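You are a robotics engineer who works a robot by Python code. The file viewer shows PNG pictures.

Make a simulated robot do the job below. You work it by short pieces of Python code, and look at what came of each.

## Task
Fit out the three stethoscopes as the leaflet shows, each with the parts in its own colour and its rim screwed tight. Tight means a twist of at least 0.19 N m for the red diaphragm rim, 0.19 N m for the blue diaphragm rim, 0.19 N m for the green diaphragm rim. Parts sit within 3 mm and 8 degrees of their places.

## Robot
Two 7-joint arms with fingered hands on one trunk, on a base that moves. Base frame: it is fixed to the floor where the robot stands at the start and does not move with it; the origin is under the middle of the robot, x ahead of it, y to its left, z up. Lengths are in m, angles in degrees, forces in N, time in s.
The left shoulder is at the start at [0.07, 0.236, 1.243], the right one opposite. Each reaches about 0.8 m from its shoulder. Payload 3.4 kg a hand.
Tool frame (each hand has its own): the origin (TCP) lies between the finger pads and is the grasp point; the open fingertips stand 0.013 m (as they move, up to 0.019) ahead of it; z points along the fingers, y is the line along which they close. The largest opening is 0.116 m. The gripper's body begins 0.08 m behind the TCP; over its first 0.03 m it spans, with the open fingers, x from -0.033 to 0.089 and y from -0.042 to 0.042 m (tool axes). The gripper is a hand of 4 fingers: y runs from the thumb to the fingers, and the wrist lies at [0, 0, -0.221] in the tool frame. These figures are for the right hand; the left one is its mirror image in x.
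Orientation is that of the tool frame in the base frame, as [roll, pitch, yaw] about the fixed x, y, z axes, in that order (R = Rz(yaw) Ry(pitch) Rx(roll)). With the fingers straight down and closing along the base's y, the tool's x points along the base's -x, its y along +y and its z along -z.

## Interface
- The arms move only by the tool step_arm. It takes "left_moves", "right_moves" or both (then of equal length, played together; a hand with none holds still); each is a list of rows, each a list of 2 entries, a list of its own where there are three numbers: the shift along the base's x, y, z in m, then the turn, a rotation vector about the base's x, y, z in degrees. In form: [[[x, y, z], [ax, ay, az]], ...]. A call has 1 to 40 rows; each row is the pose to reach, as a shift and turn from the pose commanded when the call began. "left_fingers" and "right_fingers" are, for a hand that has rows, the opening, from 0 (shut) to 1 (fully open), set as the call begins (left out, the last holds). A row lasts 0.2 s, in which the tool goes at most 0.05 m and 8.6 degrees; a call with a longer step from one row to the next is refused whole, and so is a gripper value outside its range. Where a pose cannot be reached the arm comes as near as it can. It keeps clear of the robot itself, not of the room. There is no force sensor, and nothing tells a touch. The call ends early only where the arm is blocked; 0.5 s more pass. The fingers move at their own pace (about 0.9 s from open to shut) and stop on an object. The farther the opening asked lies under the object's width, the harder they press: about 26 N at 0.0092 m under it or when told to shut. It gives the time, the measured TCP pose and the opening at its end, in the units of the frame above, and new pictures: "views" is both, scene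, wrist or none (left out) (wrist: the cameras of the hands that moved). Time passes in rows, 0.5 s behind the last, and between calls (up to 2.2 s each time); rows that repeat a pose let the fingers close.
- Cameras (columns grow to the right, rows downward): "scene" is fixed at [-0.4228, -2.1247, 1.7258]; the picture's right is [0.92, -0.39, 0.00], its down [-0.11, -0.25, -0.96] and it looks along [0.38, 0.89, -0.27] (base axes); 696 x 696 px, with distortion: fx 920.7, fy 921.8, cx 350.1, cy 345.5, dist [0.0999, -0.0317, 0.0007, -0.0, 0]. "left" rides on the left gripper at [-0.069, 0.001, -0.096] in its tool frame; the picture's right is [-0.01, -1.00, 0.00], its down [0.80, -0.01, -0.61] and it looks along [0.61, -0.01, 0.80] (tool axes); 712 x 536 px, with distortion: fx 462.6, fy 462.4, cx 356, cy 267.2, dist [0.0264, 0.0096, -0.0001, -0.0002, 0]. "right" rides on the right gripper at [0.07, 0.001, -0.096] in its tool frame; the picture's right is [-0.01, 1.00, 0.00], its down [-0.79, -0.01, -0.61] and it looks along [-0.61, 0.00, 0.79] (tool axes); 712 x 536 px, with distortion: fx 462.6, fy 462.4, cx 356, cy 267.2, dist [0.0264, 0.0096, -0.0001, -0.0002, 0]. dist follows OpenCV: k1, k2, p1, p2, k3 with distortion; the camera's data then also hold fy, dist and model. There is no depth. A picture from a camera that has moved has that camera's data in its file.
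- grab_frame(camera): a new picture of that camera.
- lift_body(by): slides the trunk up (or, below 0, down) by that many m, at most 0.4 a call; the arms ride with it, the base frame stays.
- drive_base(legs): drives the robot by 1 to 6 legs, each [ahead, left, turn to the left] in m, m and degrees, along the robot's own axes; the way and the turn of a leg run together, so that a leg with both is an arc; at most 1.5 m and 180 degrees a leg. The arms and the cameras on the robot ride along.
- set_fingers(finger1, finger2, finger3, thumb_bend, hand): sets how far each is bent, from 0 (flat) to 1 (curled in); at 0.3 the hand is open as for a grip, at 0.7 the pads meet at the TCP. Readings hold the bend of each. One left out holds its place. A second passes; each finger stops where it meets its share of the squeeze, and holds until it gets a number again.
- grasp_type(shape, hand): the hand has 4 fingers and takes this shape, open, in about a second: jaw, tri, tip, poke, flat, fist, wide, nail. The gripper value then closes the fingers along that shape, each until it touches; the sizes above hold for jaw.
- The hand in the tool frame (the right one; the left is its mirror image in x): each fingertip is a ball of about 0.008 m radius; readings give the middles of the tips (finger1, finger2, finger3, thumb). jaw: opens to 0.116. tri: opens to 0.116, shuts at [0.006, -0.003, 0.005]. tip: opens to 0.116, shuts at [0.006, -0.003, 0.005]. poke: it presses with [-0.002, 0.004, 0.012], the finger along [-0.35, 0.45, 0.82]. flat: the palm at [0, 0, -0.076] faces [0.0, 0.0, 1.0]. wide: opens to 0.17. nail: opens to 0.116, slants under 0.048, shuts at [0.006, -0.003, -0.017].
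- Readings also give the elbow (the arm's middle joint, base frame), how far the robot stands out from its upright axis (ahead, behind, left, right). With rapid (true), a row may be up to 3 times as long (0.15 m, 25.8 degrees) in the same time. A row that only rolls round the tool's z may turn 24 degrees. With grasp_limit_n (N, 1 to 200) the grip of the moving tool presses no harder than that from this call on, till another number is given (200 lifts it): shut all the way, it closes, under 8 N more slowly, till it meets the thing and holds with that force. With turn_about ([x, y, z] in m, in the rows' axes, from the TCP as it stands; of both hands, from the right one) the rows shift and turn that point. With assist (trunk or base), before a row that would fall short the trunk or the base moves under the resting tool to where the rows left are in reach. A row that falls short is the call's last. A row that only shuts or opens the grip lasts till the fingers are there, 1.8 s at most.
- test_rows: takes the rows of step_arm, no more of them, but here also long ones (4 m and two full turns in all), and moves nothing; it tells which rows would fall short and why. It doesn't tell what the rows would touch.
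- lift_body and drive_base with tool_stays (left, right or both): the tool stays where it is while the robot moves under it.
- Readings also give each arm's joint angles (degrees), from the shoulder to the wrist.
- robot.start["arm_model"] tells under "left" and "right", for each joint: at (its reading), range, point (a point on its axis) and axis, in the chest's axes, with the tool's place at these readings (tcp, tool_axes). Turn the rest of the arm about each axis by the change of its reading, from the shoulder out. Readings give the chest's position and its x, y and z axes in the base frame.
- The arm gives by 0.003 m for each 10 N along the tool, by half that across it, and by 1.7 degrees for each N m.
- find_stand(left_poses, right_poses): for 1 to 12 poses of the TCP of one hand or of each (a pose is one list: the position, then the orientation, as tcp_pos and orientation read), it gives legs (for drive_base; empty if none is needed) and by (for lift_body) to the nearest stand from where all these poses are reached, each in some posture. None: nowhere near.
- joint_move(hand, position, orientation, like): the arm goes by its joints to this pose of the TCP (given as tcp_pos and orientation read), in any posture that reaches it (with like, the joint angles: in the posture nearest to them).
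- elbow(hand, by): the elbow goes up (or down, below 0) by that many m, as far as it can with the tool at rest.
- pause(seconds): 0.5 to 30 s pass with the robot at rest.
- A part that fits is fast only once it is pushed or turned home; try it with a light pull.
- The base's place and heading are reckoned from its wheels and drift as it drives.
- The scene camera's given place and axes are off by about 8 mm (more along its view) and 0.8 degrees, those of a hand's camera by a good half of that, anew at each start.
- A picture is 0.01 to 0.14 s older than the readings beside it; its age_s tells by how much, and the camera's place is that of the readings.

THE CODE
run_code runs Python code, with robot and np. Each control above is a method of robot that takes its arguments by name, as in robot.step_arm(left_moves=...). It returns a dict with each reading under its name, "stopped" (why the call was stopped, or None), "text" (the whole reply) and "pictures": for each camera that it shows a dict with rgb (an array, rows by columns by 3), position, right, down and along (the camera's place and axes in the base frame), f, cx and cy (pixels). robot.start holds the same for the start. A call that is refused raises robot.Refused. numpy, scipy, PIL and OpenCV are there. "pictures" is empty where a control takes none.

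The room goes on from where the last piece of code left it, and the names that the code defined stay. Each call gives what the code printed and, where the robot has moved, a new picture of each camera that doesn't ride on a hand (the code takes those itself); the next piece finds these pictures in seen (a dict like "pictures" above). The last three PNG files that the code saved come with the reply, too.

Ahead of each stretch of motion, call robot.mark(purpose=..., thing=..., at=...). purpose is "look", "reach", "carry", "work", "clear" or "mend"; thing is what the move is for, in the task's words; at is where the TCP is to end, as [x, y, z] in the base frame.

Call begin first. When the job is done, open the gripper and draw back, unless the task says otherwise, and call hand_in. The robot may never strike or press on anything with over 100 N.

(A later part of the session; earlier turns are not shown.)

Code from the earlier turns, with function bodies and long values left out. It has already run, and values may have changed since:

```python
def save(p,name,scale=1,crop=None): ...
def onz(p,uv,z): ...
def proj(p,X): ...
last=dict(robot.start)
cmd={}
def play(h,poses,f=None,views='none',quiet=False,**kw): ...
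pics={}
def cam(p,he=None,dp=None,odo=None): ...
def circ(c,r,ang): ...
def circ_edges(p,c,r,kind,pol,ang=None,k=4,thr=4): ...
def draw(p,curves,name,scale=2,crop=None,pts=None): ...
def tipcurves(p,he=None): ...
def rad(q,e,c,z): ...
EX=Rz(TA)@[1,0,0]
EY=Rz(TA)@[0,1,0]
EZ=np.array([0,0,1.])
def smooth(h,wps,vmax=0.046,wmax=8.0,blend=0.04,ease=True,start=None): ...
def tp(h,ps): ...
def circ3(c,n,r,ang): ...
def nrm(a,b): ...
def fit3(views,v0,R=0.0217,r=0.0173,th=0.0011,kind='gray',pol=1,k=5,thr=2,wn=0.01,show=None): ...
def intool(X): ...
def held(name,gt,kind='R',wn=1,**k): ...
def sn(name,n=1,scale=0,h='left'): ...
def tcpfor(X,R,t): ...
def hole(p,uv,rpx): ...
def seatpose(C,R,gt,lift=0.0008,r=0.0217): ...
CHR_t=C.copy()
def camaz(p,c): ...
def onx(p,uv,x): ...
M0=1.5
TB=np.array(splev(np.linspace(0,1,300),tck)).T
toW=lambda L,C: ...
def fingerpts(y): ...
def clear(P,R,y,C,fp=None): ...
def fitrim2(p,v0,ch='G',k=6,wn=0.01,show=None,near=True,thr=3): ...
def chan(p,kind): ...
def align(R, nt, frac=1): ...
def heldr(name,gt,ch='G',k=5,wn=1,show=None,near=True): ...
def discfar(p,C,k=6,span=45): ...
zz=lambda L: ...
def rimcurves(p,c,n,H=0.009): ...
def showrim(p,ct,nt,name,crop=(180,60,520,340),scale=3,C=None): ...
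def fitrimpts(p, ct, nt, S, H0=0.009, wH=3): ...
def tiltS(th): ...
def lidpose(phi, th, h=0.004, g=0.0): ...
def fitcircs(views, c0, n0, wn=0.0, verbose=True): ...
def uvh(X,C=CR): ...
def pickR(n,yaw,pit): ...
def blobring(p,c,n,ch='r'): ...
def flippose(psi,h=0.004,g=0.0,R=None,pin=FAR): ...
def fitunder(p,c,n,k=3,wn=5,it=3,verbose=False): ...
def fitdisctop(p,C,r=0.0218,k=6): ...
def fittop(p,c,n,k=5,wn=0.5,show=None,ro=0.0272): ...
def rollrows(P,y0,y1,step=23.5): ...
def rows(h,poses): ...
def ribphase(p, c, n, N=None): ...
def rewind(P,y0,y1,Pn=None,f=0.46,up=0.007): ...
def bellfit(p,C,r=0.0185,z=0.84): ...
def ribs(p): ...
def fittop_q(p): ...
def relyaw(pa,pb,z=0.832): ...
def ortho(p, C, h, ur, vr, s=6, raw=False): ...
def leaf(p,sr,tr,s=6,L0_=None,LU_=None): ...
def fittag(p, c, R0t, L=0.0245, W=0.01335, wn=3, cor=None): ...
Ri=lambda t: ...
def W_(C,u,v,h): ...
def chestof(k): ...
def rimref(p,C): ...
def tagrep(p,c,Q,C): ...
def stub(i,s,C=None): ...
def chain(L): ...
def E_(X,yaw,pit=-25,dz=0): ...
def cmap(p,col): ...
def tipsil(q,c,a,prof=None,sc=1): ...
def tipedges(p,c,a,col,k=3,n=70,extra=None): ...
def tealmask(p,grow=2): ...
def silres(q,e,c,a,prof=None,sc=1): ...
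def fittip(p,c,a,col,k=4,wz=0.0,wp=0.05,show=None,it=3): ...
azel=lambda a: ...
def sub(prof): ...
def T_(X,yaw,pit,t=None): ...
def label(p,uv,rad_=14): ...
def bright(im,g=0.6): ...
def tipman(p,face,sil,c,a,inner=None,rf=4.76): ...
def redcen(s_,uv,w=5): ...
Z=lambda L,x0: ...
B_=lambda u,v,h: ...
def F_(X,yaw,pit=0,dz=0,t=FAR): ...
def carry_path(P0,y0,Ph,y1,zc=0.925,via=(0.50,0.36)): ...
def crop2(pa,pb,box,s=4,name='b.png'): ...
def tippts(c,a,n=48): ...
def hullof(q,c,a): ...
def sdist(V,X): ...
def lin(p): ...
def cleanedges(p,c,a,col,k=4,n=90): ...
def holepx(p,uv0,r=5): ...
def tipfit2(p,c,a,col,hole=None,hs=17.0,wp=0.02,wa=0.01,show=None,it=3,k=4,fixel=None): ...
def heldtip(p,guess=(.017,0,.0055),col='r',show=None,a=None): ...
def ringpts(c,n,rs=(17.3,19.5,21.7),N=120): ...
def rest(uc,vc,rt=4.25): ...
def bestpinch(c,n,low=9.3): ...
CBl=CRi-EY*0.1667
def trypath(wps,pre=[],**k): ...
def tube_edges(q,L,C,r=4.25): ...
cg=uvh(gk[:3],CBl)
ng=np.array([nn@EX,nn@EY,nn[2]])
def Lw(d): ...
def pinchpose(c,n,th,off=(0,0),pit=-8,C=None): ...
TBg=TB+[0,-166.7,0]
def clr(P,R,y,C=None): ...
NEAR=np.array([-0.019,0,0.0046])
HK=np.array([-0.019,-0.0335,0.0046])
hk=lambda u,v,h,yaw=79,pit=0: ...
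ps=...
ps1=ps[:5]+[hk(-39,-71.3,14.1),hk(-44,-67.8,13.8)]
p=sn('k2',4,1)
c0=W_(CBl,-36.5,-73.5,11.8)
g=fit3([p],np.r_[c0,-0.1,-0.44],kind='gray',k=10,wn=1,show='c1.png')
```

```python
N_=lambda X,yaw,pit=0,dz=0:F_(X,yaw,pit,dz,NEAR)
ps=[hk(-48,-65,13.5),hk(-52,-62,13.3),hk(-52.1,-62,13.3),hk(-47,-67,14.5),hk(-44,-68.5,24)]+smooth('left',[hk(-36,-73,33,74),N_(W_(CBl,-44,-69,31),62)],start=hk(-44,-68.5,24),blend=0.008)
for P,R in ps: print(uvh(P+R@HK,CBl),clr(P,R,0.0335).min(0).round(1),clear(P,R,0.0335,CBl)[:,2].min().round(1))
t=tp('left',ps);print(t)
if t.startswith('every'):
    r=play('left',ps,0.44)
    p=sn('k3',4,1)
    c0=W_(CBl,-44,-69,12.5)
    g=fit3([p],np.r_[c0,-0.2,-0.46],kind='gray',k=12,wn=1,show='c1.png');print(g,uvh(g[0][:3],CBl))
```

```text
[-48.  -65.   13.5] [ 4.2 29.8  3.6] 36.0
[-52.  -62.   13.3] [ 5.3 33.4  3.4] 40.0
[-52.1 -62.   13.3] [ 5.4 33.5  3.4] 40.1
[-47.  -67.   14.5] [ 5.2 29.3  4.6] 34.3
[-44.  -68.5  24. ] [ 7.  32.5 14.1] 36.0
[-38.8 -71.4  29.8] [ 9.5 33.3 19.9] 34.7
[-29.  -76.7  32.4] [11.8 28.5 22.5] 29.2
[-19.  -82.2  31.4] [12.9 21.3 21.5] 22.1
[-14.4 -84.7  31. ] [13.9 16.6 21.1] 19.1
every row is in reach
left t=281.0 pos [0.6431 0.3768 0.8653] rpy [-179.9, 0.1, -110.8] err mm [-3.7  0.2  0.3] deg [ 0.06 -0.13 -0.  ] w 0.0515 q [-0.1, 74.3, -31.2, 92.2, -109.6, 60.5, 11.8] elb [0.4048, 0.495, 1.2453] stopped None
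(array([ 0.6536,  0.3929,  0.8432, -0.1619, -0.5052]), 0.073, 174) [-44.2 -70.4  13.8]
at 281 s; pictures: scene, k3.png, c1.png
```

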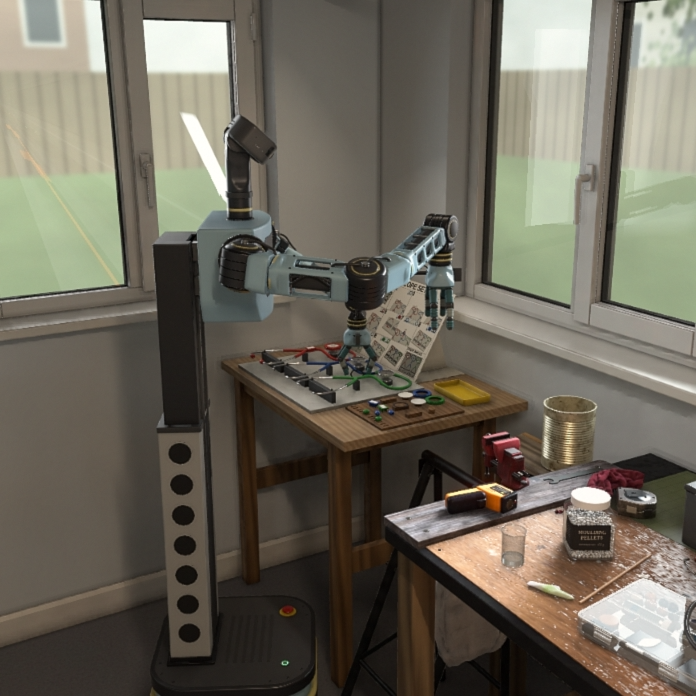

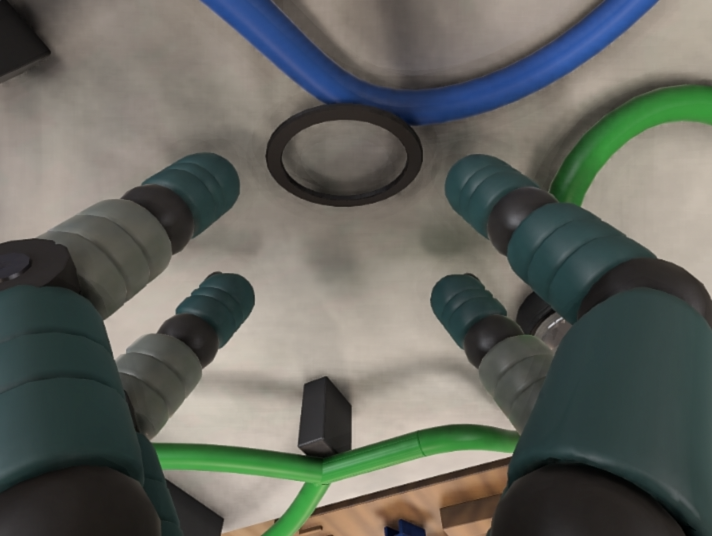

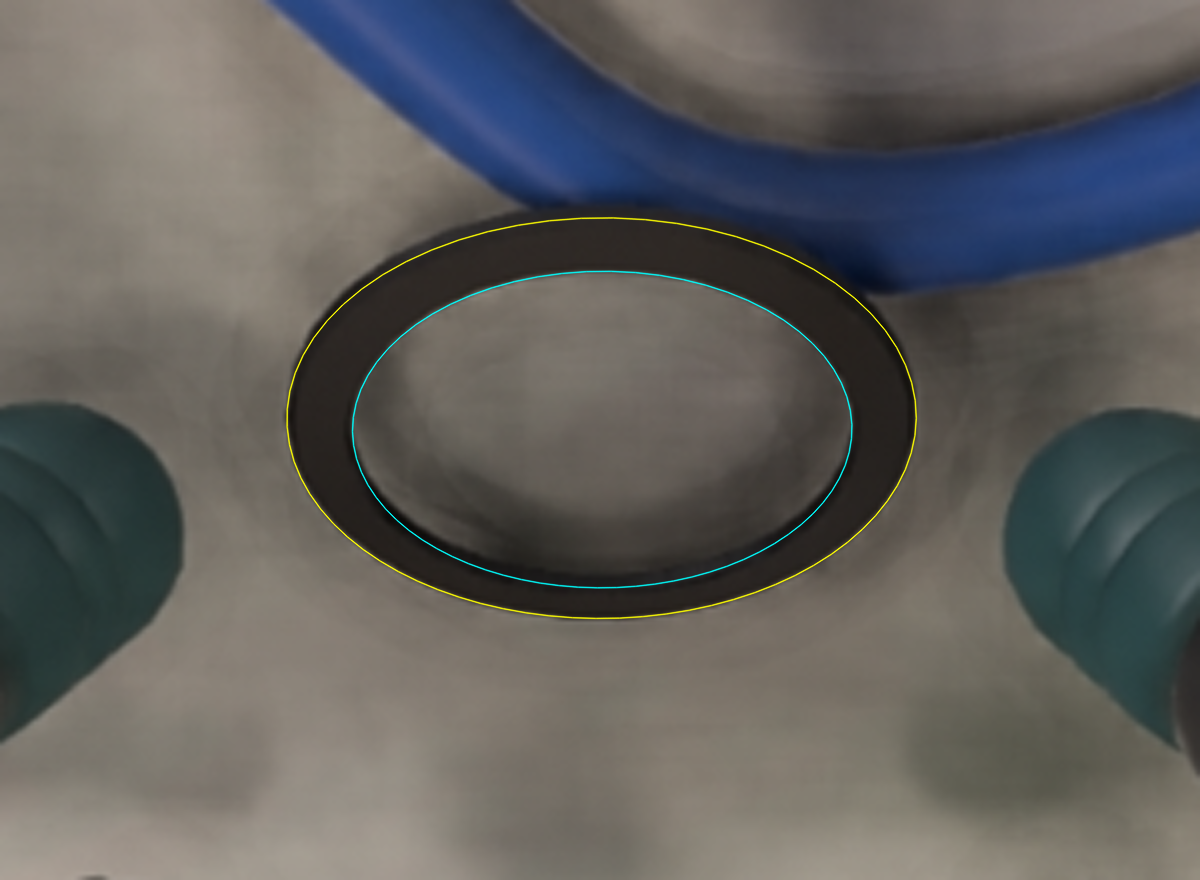

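```python
q=cam(p);gk=g[0].copy();d=gk[:3]-q['position'];hz=CBl[2]+(13.1-36)*1e-3;Xg=q['position']+d*(hz-q['position'][2])/d[2]
nn=nrm(*gk[3:]);ng=np.array([nn@EX,nn@EY,nn[2]]);yawg=90+np.degrees(np.arctan2(ng[0],-ng[1]));print(uvh(Xg,CBl),ng,yawg)
robot.mark(purpose='reach',thing='gasket for the blue stethoscope',at=[float(x) for x in np.round(N_(Xg,yawg)[0],4)])
ps=[N_(Xg,yawg,0,dz) for dz in (0.009,0.003,0.0)]
for P,R in ps: print(clr(P,R,0.0335).min(0).round(1),clr(P,R,0.0297).min(0).round(1))
r=play('left',ps,0.44)
p=sn('k4',4)
g=fit3([p],np.r_[Xg,gk[3:]],kind='gray',k=6,wn=1,show='c1.png');print(g,uvh(g[0][:3],CBl),intool(g[0][:3])*1e3, cmd['left'][1].T@nrm(*g[0][3:]))
print(last['left_fingertips'])
draw(p,tipcurves(p),'a.png',3,(130,70,570,330))
```

```text
[-44.4 -70.7  13.1] [-0.1978 -0.4249  0.8834] 65.03735623036495
[ 7.4 12.4 12.2] [ 6.6 15.6 12.2]
[4.3 9.9 6.2] [ 3.5 12.6  6.2]
[3.4 8.2 3.2] [ 2.6 10.7  3.2]
left t=282.0 pos [0.6435 0.3735 0.8474] rpy [-180.0, 0.0, -108.0] err mm [-4.1 -1.   0.3] deg [-0.   -0.   -0.24] w 0.0515 q [1.3, 70.6, -32.1, 89.0, -111.9, 60.7, 13.4] elb [0.4078, 0.4865, 1.2276] stopped None
(array([ 0.6531,  0.3934,  0.8422, -0.1598, -0.5057]), 0.049, 123) [-44.6 -69.9  12.8] [-19.6734   0.5139   4.9267] [ 0.4685 -0.0019 -0.8835]
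[[-0.0194, 0.0333, 0.0048], [0.0189, 0.0339, 0.0032], [0.0187, -0.0341, 0.0039], [-0.0186, -0.034, 0.005]]
at 282 s; pictures: scene, c1.png, a.png
```

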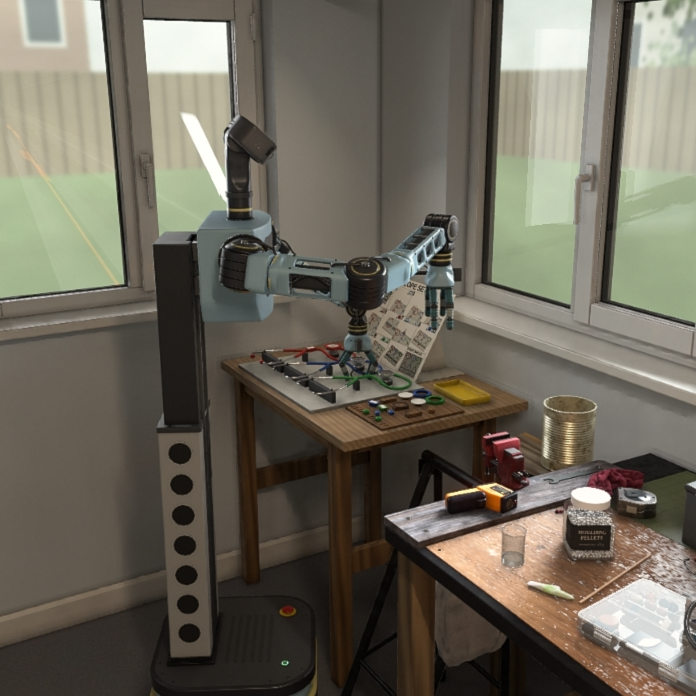

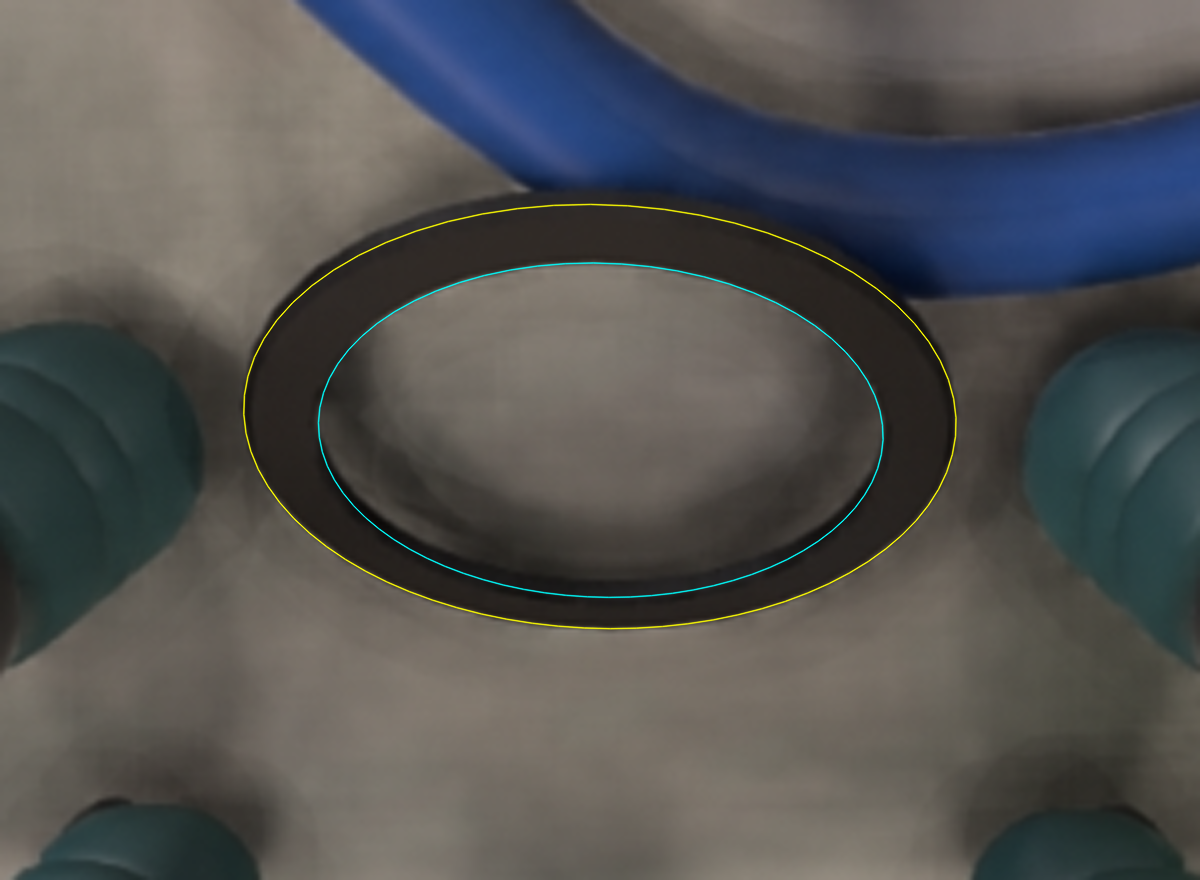

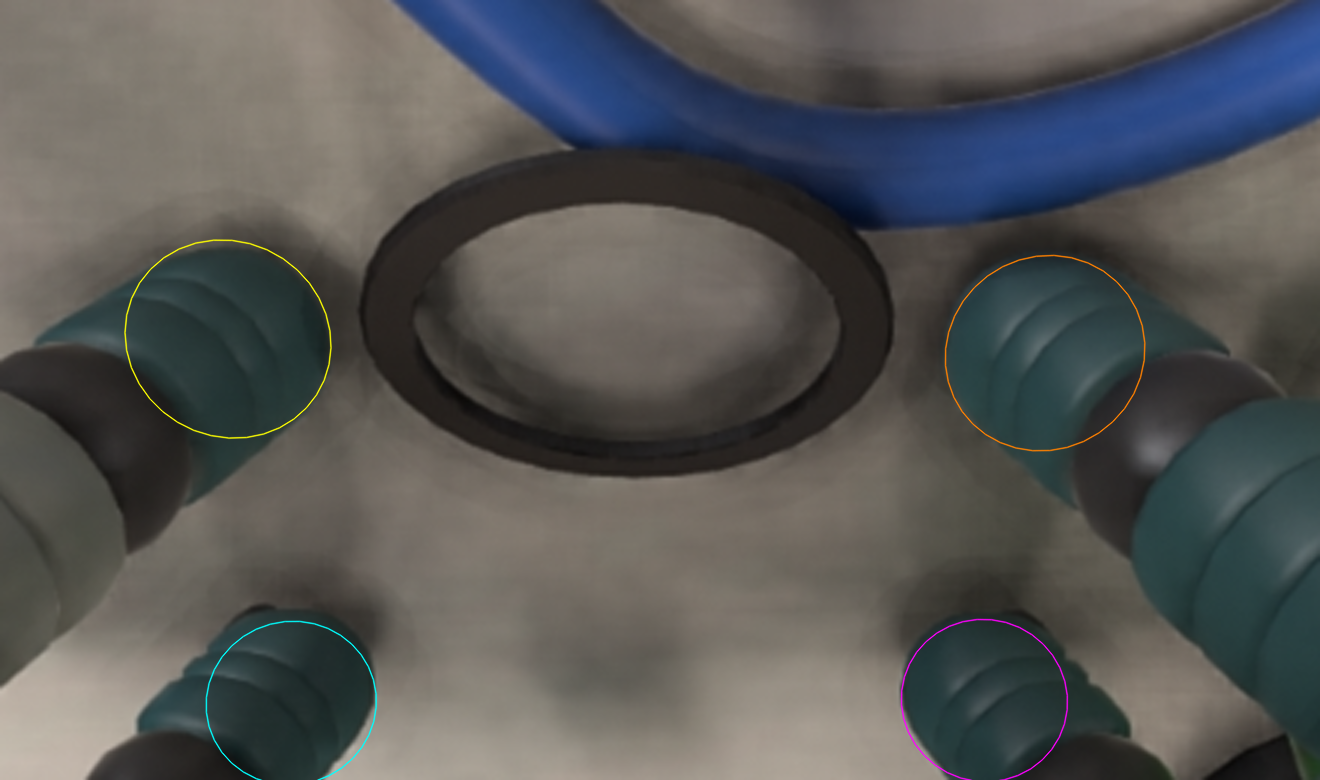

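```python
P,R=cmd['left'];gt=(intool(g[0][:3]),R.T@nrm(*g[0][3:]))
Pn=P+R@np.array([-0.0006,0.0005,0.0001])
r=play('left',[(Pn,R)],0.345,grasp_limit_n=2);print(last['left_fingertips'])
gt=held('k5',(np.array([-0.019,0,0.0048]),gt[1]),kind='gray',k=4)
robot.mark(purpose='carry',thing='gasket for the blue stethoscope',at=[float(x) for x in np.round(N_(W_(CBl,0,0,48),yawg)[0],4)])
nw=R@gt[1]
r=play('left',[(Pn+(nw*0.5+EZ*0.5)*z,R) for z in (0.003,0.008)]);print(last['left_fingertips'])
gt=held('k6',gt,kind='gray',k=4,show='c1.png')
```

```text
left t=283.3 pos [0.6436 0.3733 0.8472] rpy [-179.9, 0.0, -108.1] err mm [-3.7 -1.9  0.2] deg [-0.03 -0.1  -0.34] w 0.0398 q [1.3, 70.6, -32.1, 89.0, -111.9, 60.6, 13.5] elb [0.4078, 0.4865, 1.2276] stopped None
[[-0.0191, 0.028, 0.0056], [0.0183, 0.0261, 0.0036], [0.019, -0.025, 0.0036], [-0.019, -0.0277, 0.0037]]
k5 t 283.3 in tool mm [-19.78  -0.     4.28] n [ 0.468  0.001 -0.884] (0.06, 113) world [0.6534 0.3941 0.8427]
left t=284.4 pos [0.6447 0.372  0.854 ] rpy [-179.9, 0.0, -108.1] err mm [-2.1 -1.5 -0.5] deg [-0.03 -0.1  -0.34] w 0.0387 q [1.0, 71.7, -31.8, 90.4, -111.4, 60.9, 14.2] elb [0.4074, 0.4872, 1.233] stopped None
[[-0.019, 0.0293, 0.0044], [0.0183, 0.0261, 0.0036], [0.019, -0.025, 0.0036], [-0.0189, -0.0281, 0.0049]]
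k6 t 284.4 in tool mm [-19.88   0.18   4.58] n [ 0.469 -0.004 -0.883] (0.064, 118) world [0.6526 0.3925 0.85  ]
at 284 s; pictures: scene, c1.png
```

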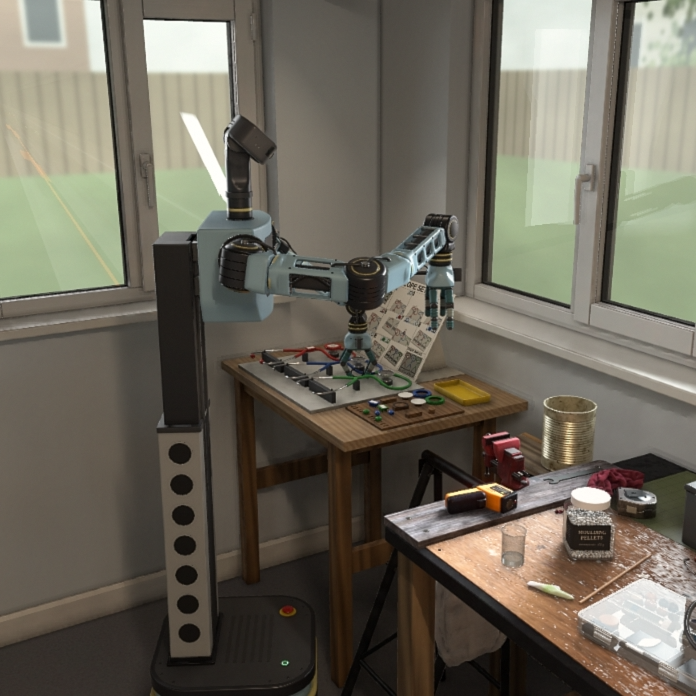

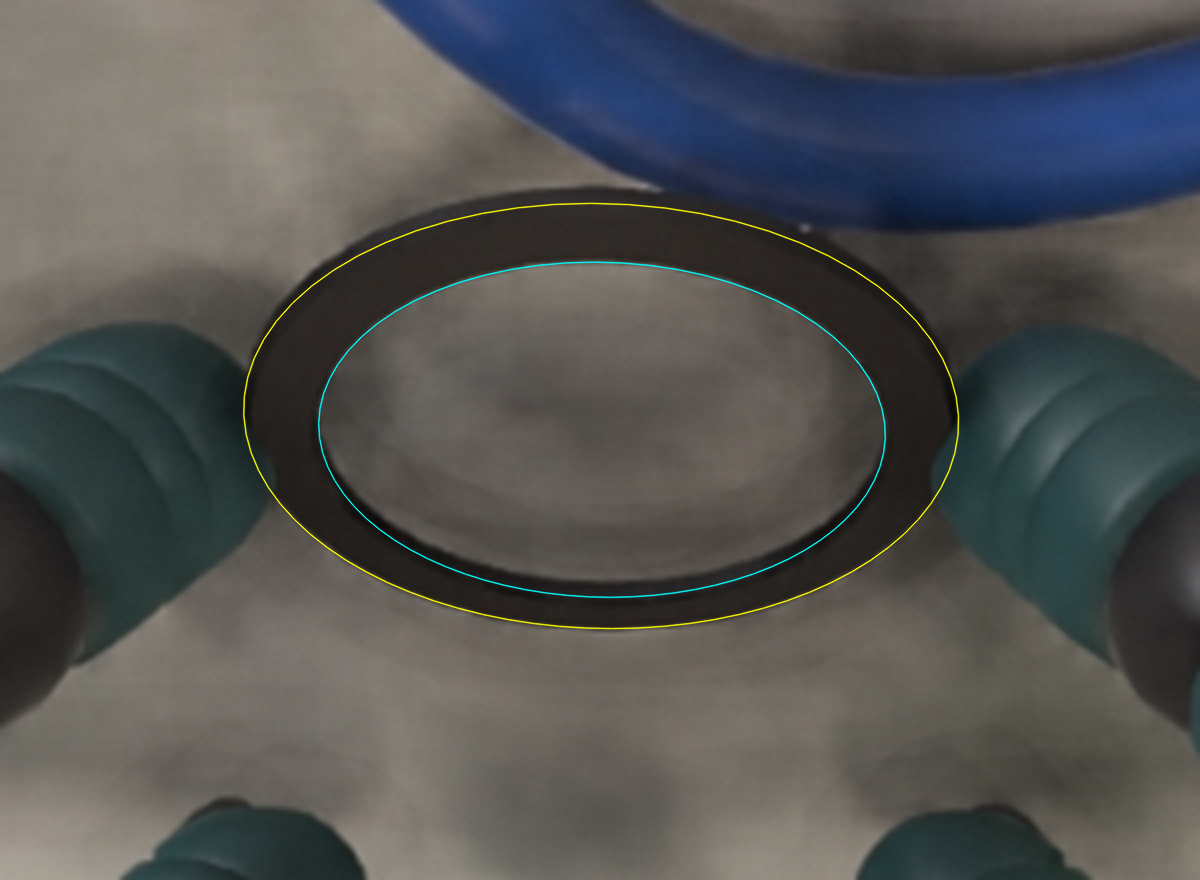

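```python
R=cmd['left'][1]
Ps=seatpose(CBl,R,gt,0.006)
ps=smooth('left',[(tcpfor(W_(CBl,-41,-66,54),R,gt[0]),R),(tcpfor(W_(CBl,-12,-20,60),R,gt[0]),R),(Ps,R)],vmax=0.032,blend=0.015)
for P,_ in ps: print(uvh(P+R@gt[0],CBl),clear(P,R,0.0297,CBl).min(0).round(1))
t=tp('left',ps);print(t)
if t.startswith('every'):
    r=play('left',ps)
    gt=held('k7',gt,kind='gray',k=4)
    p=pics['k7'];q=cam(p);n=R@gt[1];X=cmd['left'][0]+R@gt[0]
    draw(p,[proj(q,circ3(X,n,0.0217,np.arange(0,361,5))),proj(q,circ(CBl+[0,0,.0035],0.0241,np.arange(0,361,5)))],'c1.png',4,(200,60,490,290),proj(q,CBl))
```

```text
[-43.3 -68.6  35.7] [16.3 25.8 23.2]
[-36.3 -58.5  54.9] [26.7 45.  36. ]
[-21.8 -35.6  58. ] [13.9 48.  22.8]
[ -7.1 -12.1  56.7] [15.6 46.8 10.6]
[-1.  -2.2 52.7] [ 9.2 42.8  5.9]
every row is in reach
left t=286.1 pos [0.6807 0.4468 0.8872] rpy [-180.0, -0.1, -108.1] err mm [-1.3 -0.2  0.5] deg [-0.1   0.03 -0.34] w 0.0397 q [3.2, 75.4, -28.3, 78.6, -100.7, 63.0, -2.1] elb [0.4108, 0.4924, 1.251] stopped None
k7 t 286.1 in tool mm [-19.17   0.1    5.47] n [ 0.483 -0.009 -0.876] (0.066, 68) world [0.6877 0.4653 0.8812]
at 286 s; pictures: scene, c1.png
```

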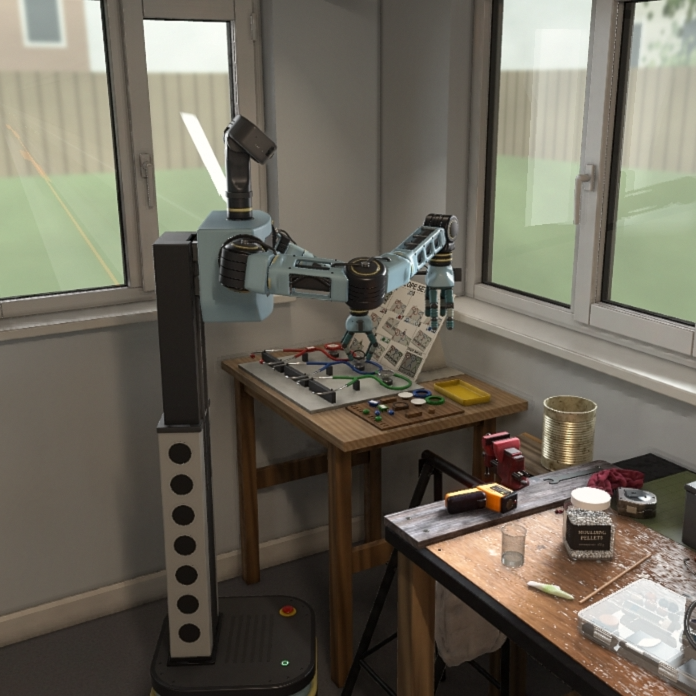

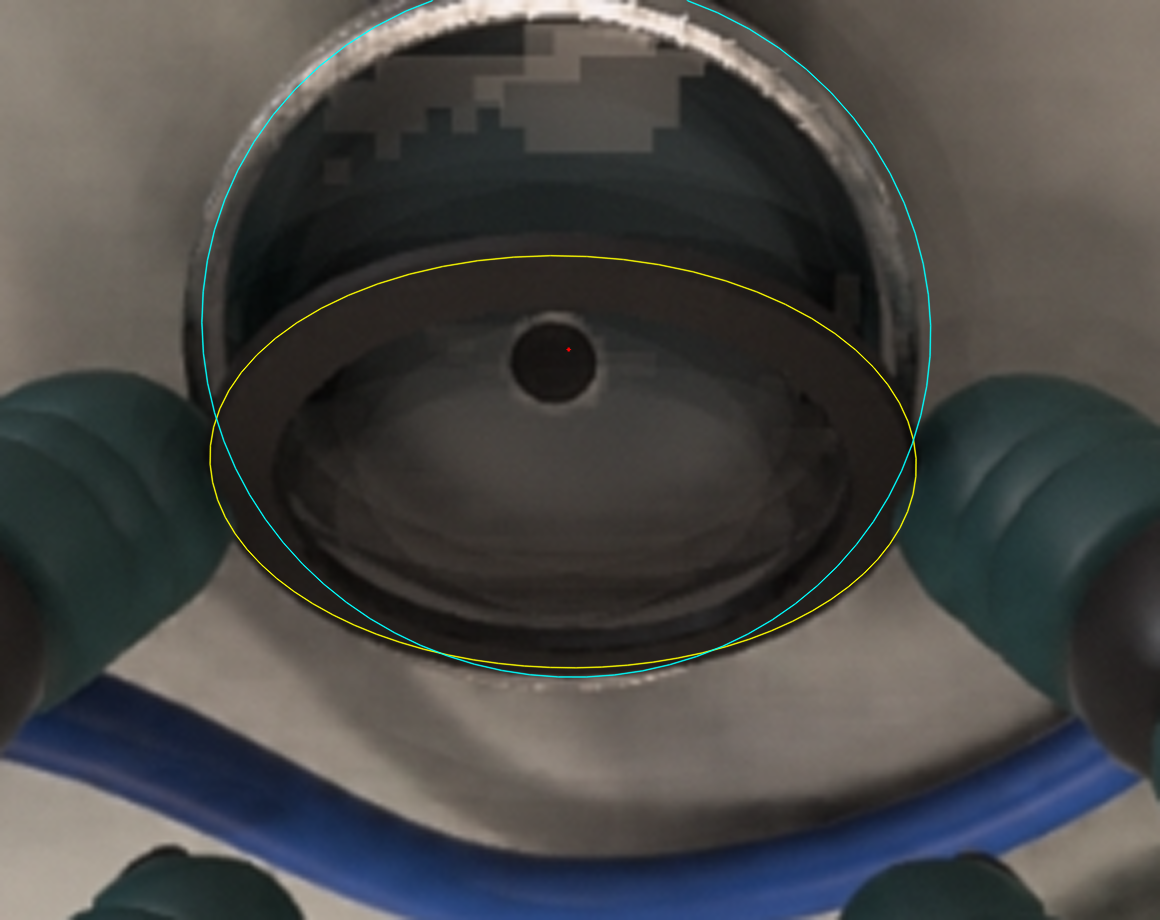

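```python
p=pics['k7'];q=cam(p)
h_,d_=hole(p,(200+554/4-.4,60+363/4-.4),10.5);print(h_,d_)
for z in (0.8644,0.8654,0.8664,0.8674):
    c=onz(q,h_,z);az=camaz(p,c)
    e=np.vstack([circ_edges(q,c+[0,0,0.0035],0.0241,'gray',1,az+s*np.arange(62,100,2),3,4) for s in(1,-1)])
    print(z,uvh(c,CBl),len(e),np.median(rad(q,e,c,z+0.0035)), d_/462.6*((c-q['position'])@q['along'])*1e3)
crop2(pics['k6'],p,(240,100,450,240),3)
for k_ in ('r3','r5'):
    pp=pics[k_];qq=cam(pp);hh,dd=hole(pp,proj(qq,CHR_t)[0],9);print(k_,dd/462.6*((CHR_t-qq['position'])@qq['along'])*1e3,CHR_t)
```

```text
[337.9334 150.2019] 21.41900634765625
0.8644 [-1.6 -0.8 35. ] 33 0.024648604034749198 5.929393627535996
0.8654 [-1.3 -0.4 36. ] 34 0.024444569719699022 5.880728417204333
0.8664 [-1.1 -0.1 37. ] 28 0.024255190885244207 5.832063206872667
0.8674 [-0.9  0.3 38. ] 26 0.024063424166063274 5.783397996541005
r3 5.831531184129447 [0.6681 0.6334 0.866 ]
r5 5.81359197115237 [0.6681 0.6334 0.866 ]
at 286 s; pictures: b.png
```

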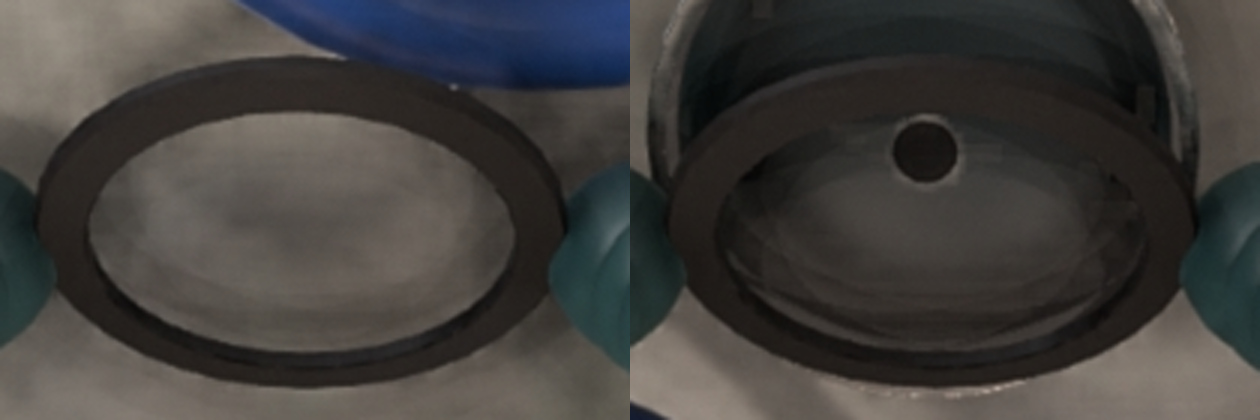

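```python
gt=(np.array([-0.01988,0.00018,0.00458]),np.array([0.469,-0.004,-0.883]))
Cb=onz(q,h_,0.8664)
Ps=seatpose(Cb,R,gt,0.0012);print((Ps-cmd['left'][0])*1e3,clear(Ps,R,0.0297,Cb).min(0))
r=play('left',[(Ps+[0,0,0.002],R),(Ps,R)])
p=sn('k8',4);q=cam(p)
h_,d_=hole(p,proj(q,Cb)[0],10.5);Cb2=onz(q,h_,0.8664);print(h_,d_,uvh(Cb2,CBl),(seatpose(Cb2,R,gt,0.0012)-Ps)*1e3)
n=R@gt[1];X=Ps+R@gt[0]
draw(p,[proj(q,circ3(X+n*0.0006,n,0.0217,np.arange(0,361,5))),proj(q,circ(Cb2+[0,0,.0035],0.0241,np.arange(0,361,5))),proj(q,circ(Cb2+[0,0,.0035],0.0227,np.arange(0,361,5)))],'c1.png',4,(200,50,490,280),proj(q,Cb2))
save(p,'a.png',4,(200,50,490,280))
```

```text
[-1.1219 -0.2098 -3.8053] [ 4.7278 37.9594  1.6663]
left t=286.8 pos [0.6795 0.4454 0.8827] rpy [-179.9, 0.0, -108.1] err mm [-1.4 -1.4 -0.2] deg [-0.03 -0.1  -0.34] w 0.0397 q [2.9, 75.1, -28.6, 78.6, -101.0, 62.5, -1.7] elb [0.4116, 0.493, 1.2478] stopped None
[342.879  151.5159] 22.15492057800293 [-0.5  0.4 37. ] [0.6182 0.5387 0.    ]
at 287 s; pictures: scene, c1.png, a.png
```

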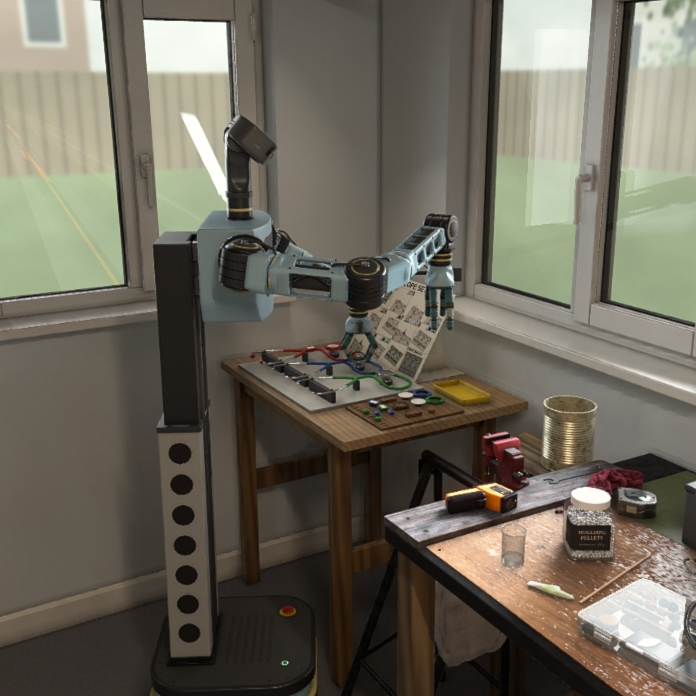

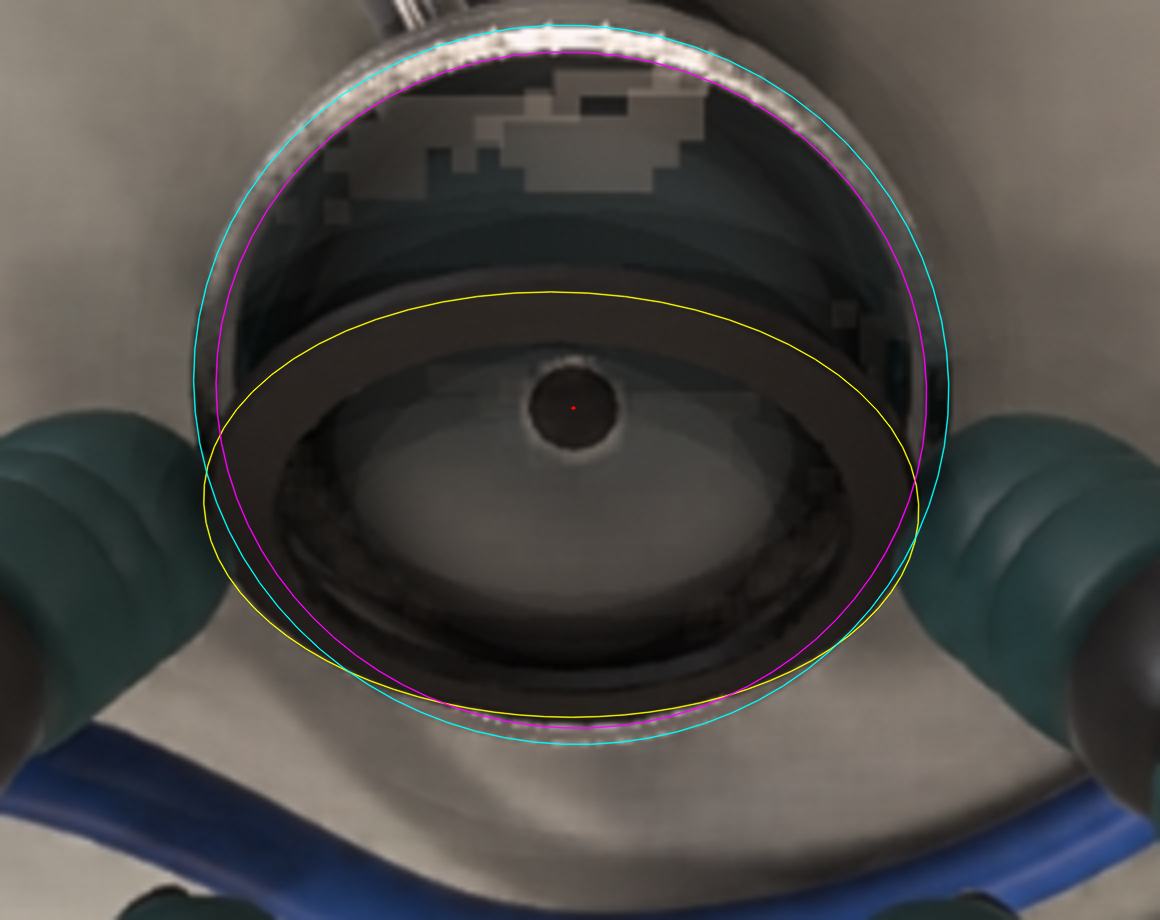

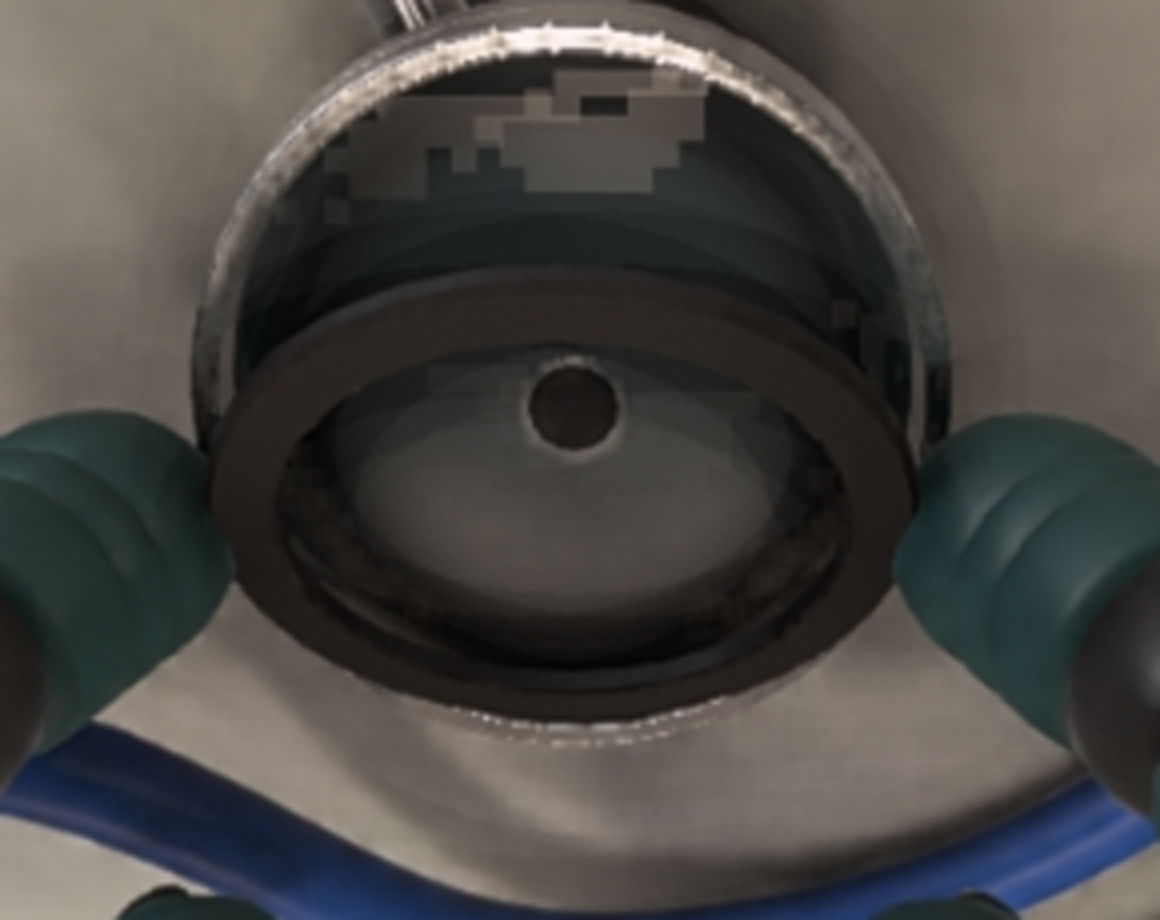

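```python
Ps=Ps+np.array([0.0005,0.0004,-0.0002])
r=play('left',[(Ps,R)])
p=sn('k9',4);q=cam(p)
h_,d_=hole(p,proj(q,Cb2)[0],10.5);Cb2=onz(q,h_,0.8664);d=(seatpose(Cb2,R,gt,0.001)-Ps);print(uvh(Cb2,CBl),d*1e3)
if np.linalg.norm(d[:2])<0.00065:
    robot.mark(purpose='clear',thing='gasket for the blue stethoscope',at=[float(x) for x in Ps])
    r=play('left',[(Ps,R)],0.46)
    p=sn('k10',4)
save(p,'a.png',4,(200,50,490,280))
```

```text
left t=287.3 pos [0.6791 0.4457 0.8825] rpy [-179.9, 0.0, -108.1] err mm [-2.3 -1.5 -0.2] deg [-0.03 -0.1  -0.34] w 0.0397 q [2.8, 75.2, -28.6, 78.7, -101.0, 62.3, -1.7] elb [0.4111, 0.4967, 1.2517] stopped None
[ 0.3  0.4 37. ] [0.8636 0.2412 0.    ]
at 287 s; pictures: scene, a.png
```

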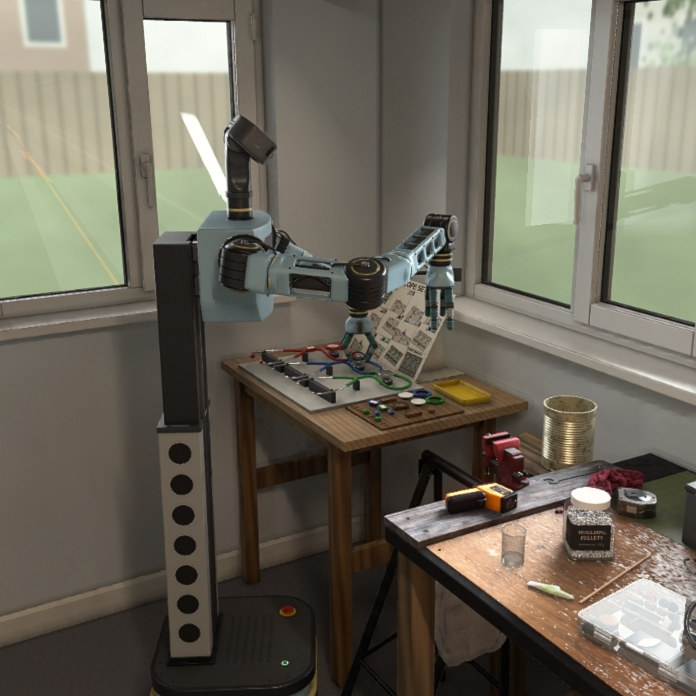

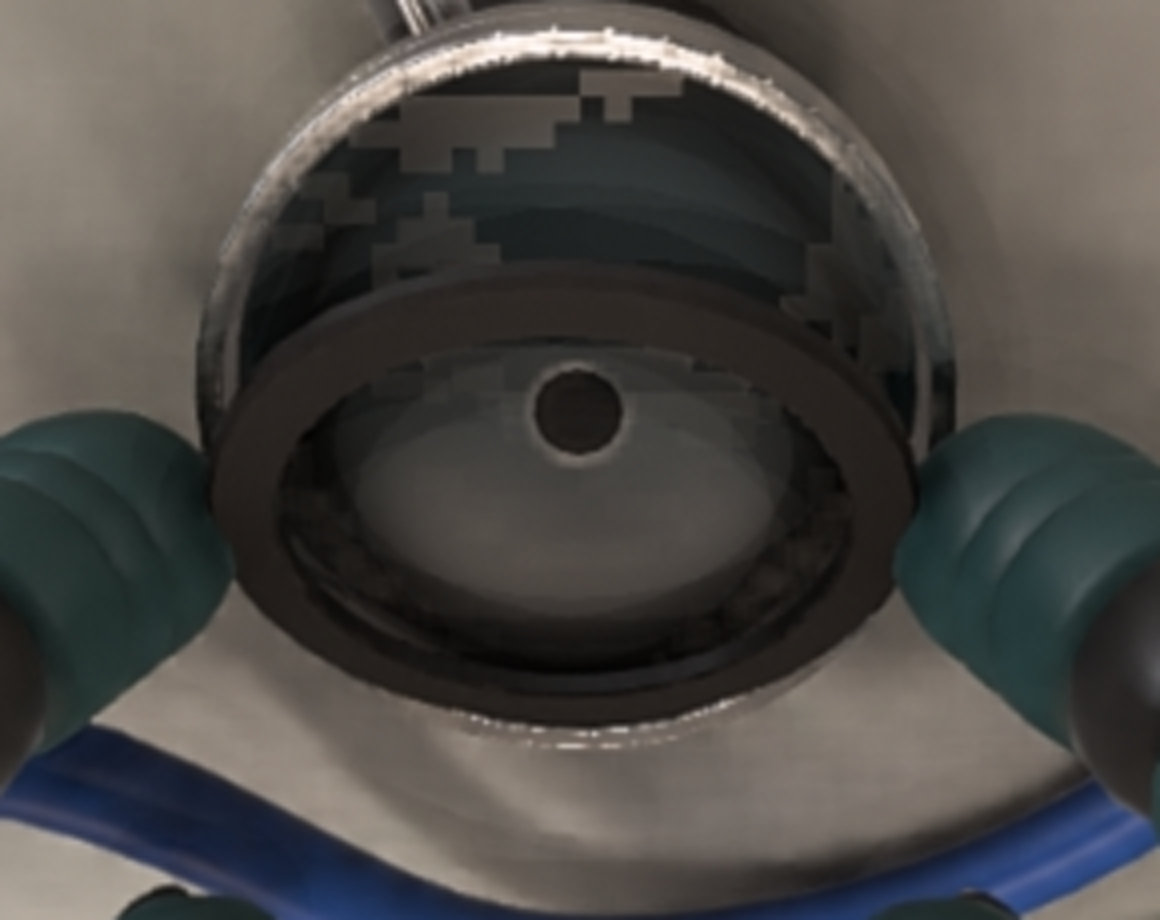

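```python
Ps=Ps+np.array([0.0011,0.0001,0.0001])
r=play('left',[(Ps,R)])
p=sn('k9',4);q=cam(p)
h_,d_=hole(p,proj(q,Cb2+[0.0005,0,0])[0],10.5);Cb2=onz(q,h_,0.8664);d=(seatpose(Cb2,R,gt,0.001)-Ps);print(uvh(Cb2,CBl),d*1e3)
if np.linalg.norm(d[:2])<0.00065:
    robot.mark(purpose='clear',thing='gasket for the blue stethoscope',at=[float(x) for x in Ps])
    r=play('left',[(Ps,R)],0.46)
    p=sn('k10',4)
save(p,'a.png',4,(200,50,490,280))
```

```text
left t=287.9 pos [0.6801 0.4458 0.8833] rpy [-179.9, 0.0, -108.1] err mm [-2.4 -1.5  0.5] deg [-0.03 -0.1  -0.34] w 0.0395 q [3.2, 74.9, -28.6, 78.2, -101.1, 62.6, -2.1] elb [0.4092, 0.4911, 1.2486] stopped None
[ 0.  -0.3 37. ] [-0.4388 -0.5463 -0.1   ]
at 288 s; pictures: scene, a.png
```

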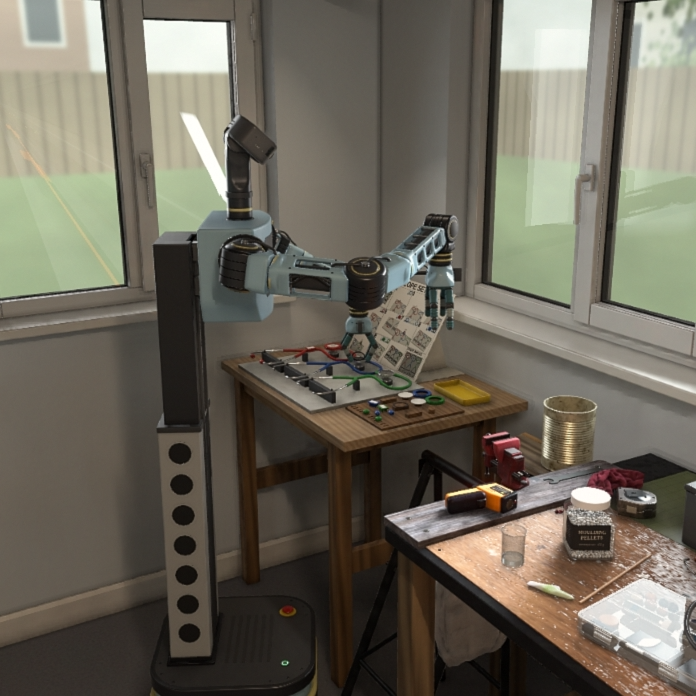

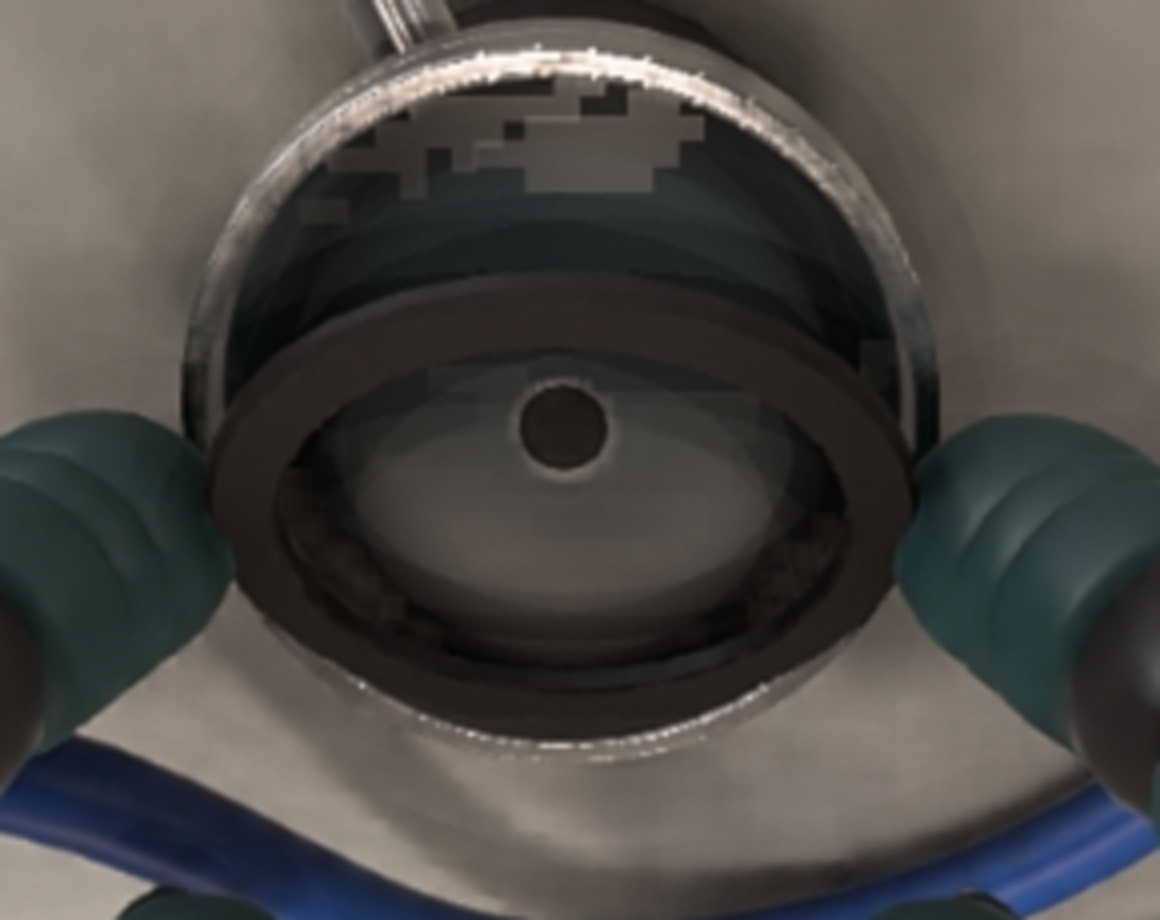

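```python
robot.mark(purpose='clear',thing='gasket for the blue stethoscope',at=[float(x) for x in Ps])
r=play('left',[(Ps,R)],0.46)
p=sn('k10',4)
save(p,'a.png',4,(200,50,490,280))
```

```text
left t=289.0 pos [0.6805 0.4458 0.8832] rpy [-179.9, 0.0, -108.1] err mm [-2.  -1.5  0.4] deg [-0.03 -0.1  -0.34] w 0.053 q [3.3, 74.8, -28.6, 78.1, -101.2, 62.7, -2.1] elb [0.4092, 0.4911, 1.2486] stopped None
at 289 s; pictures: scene, a.png
```

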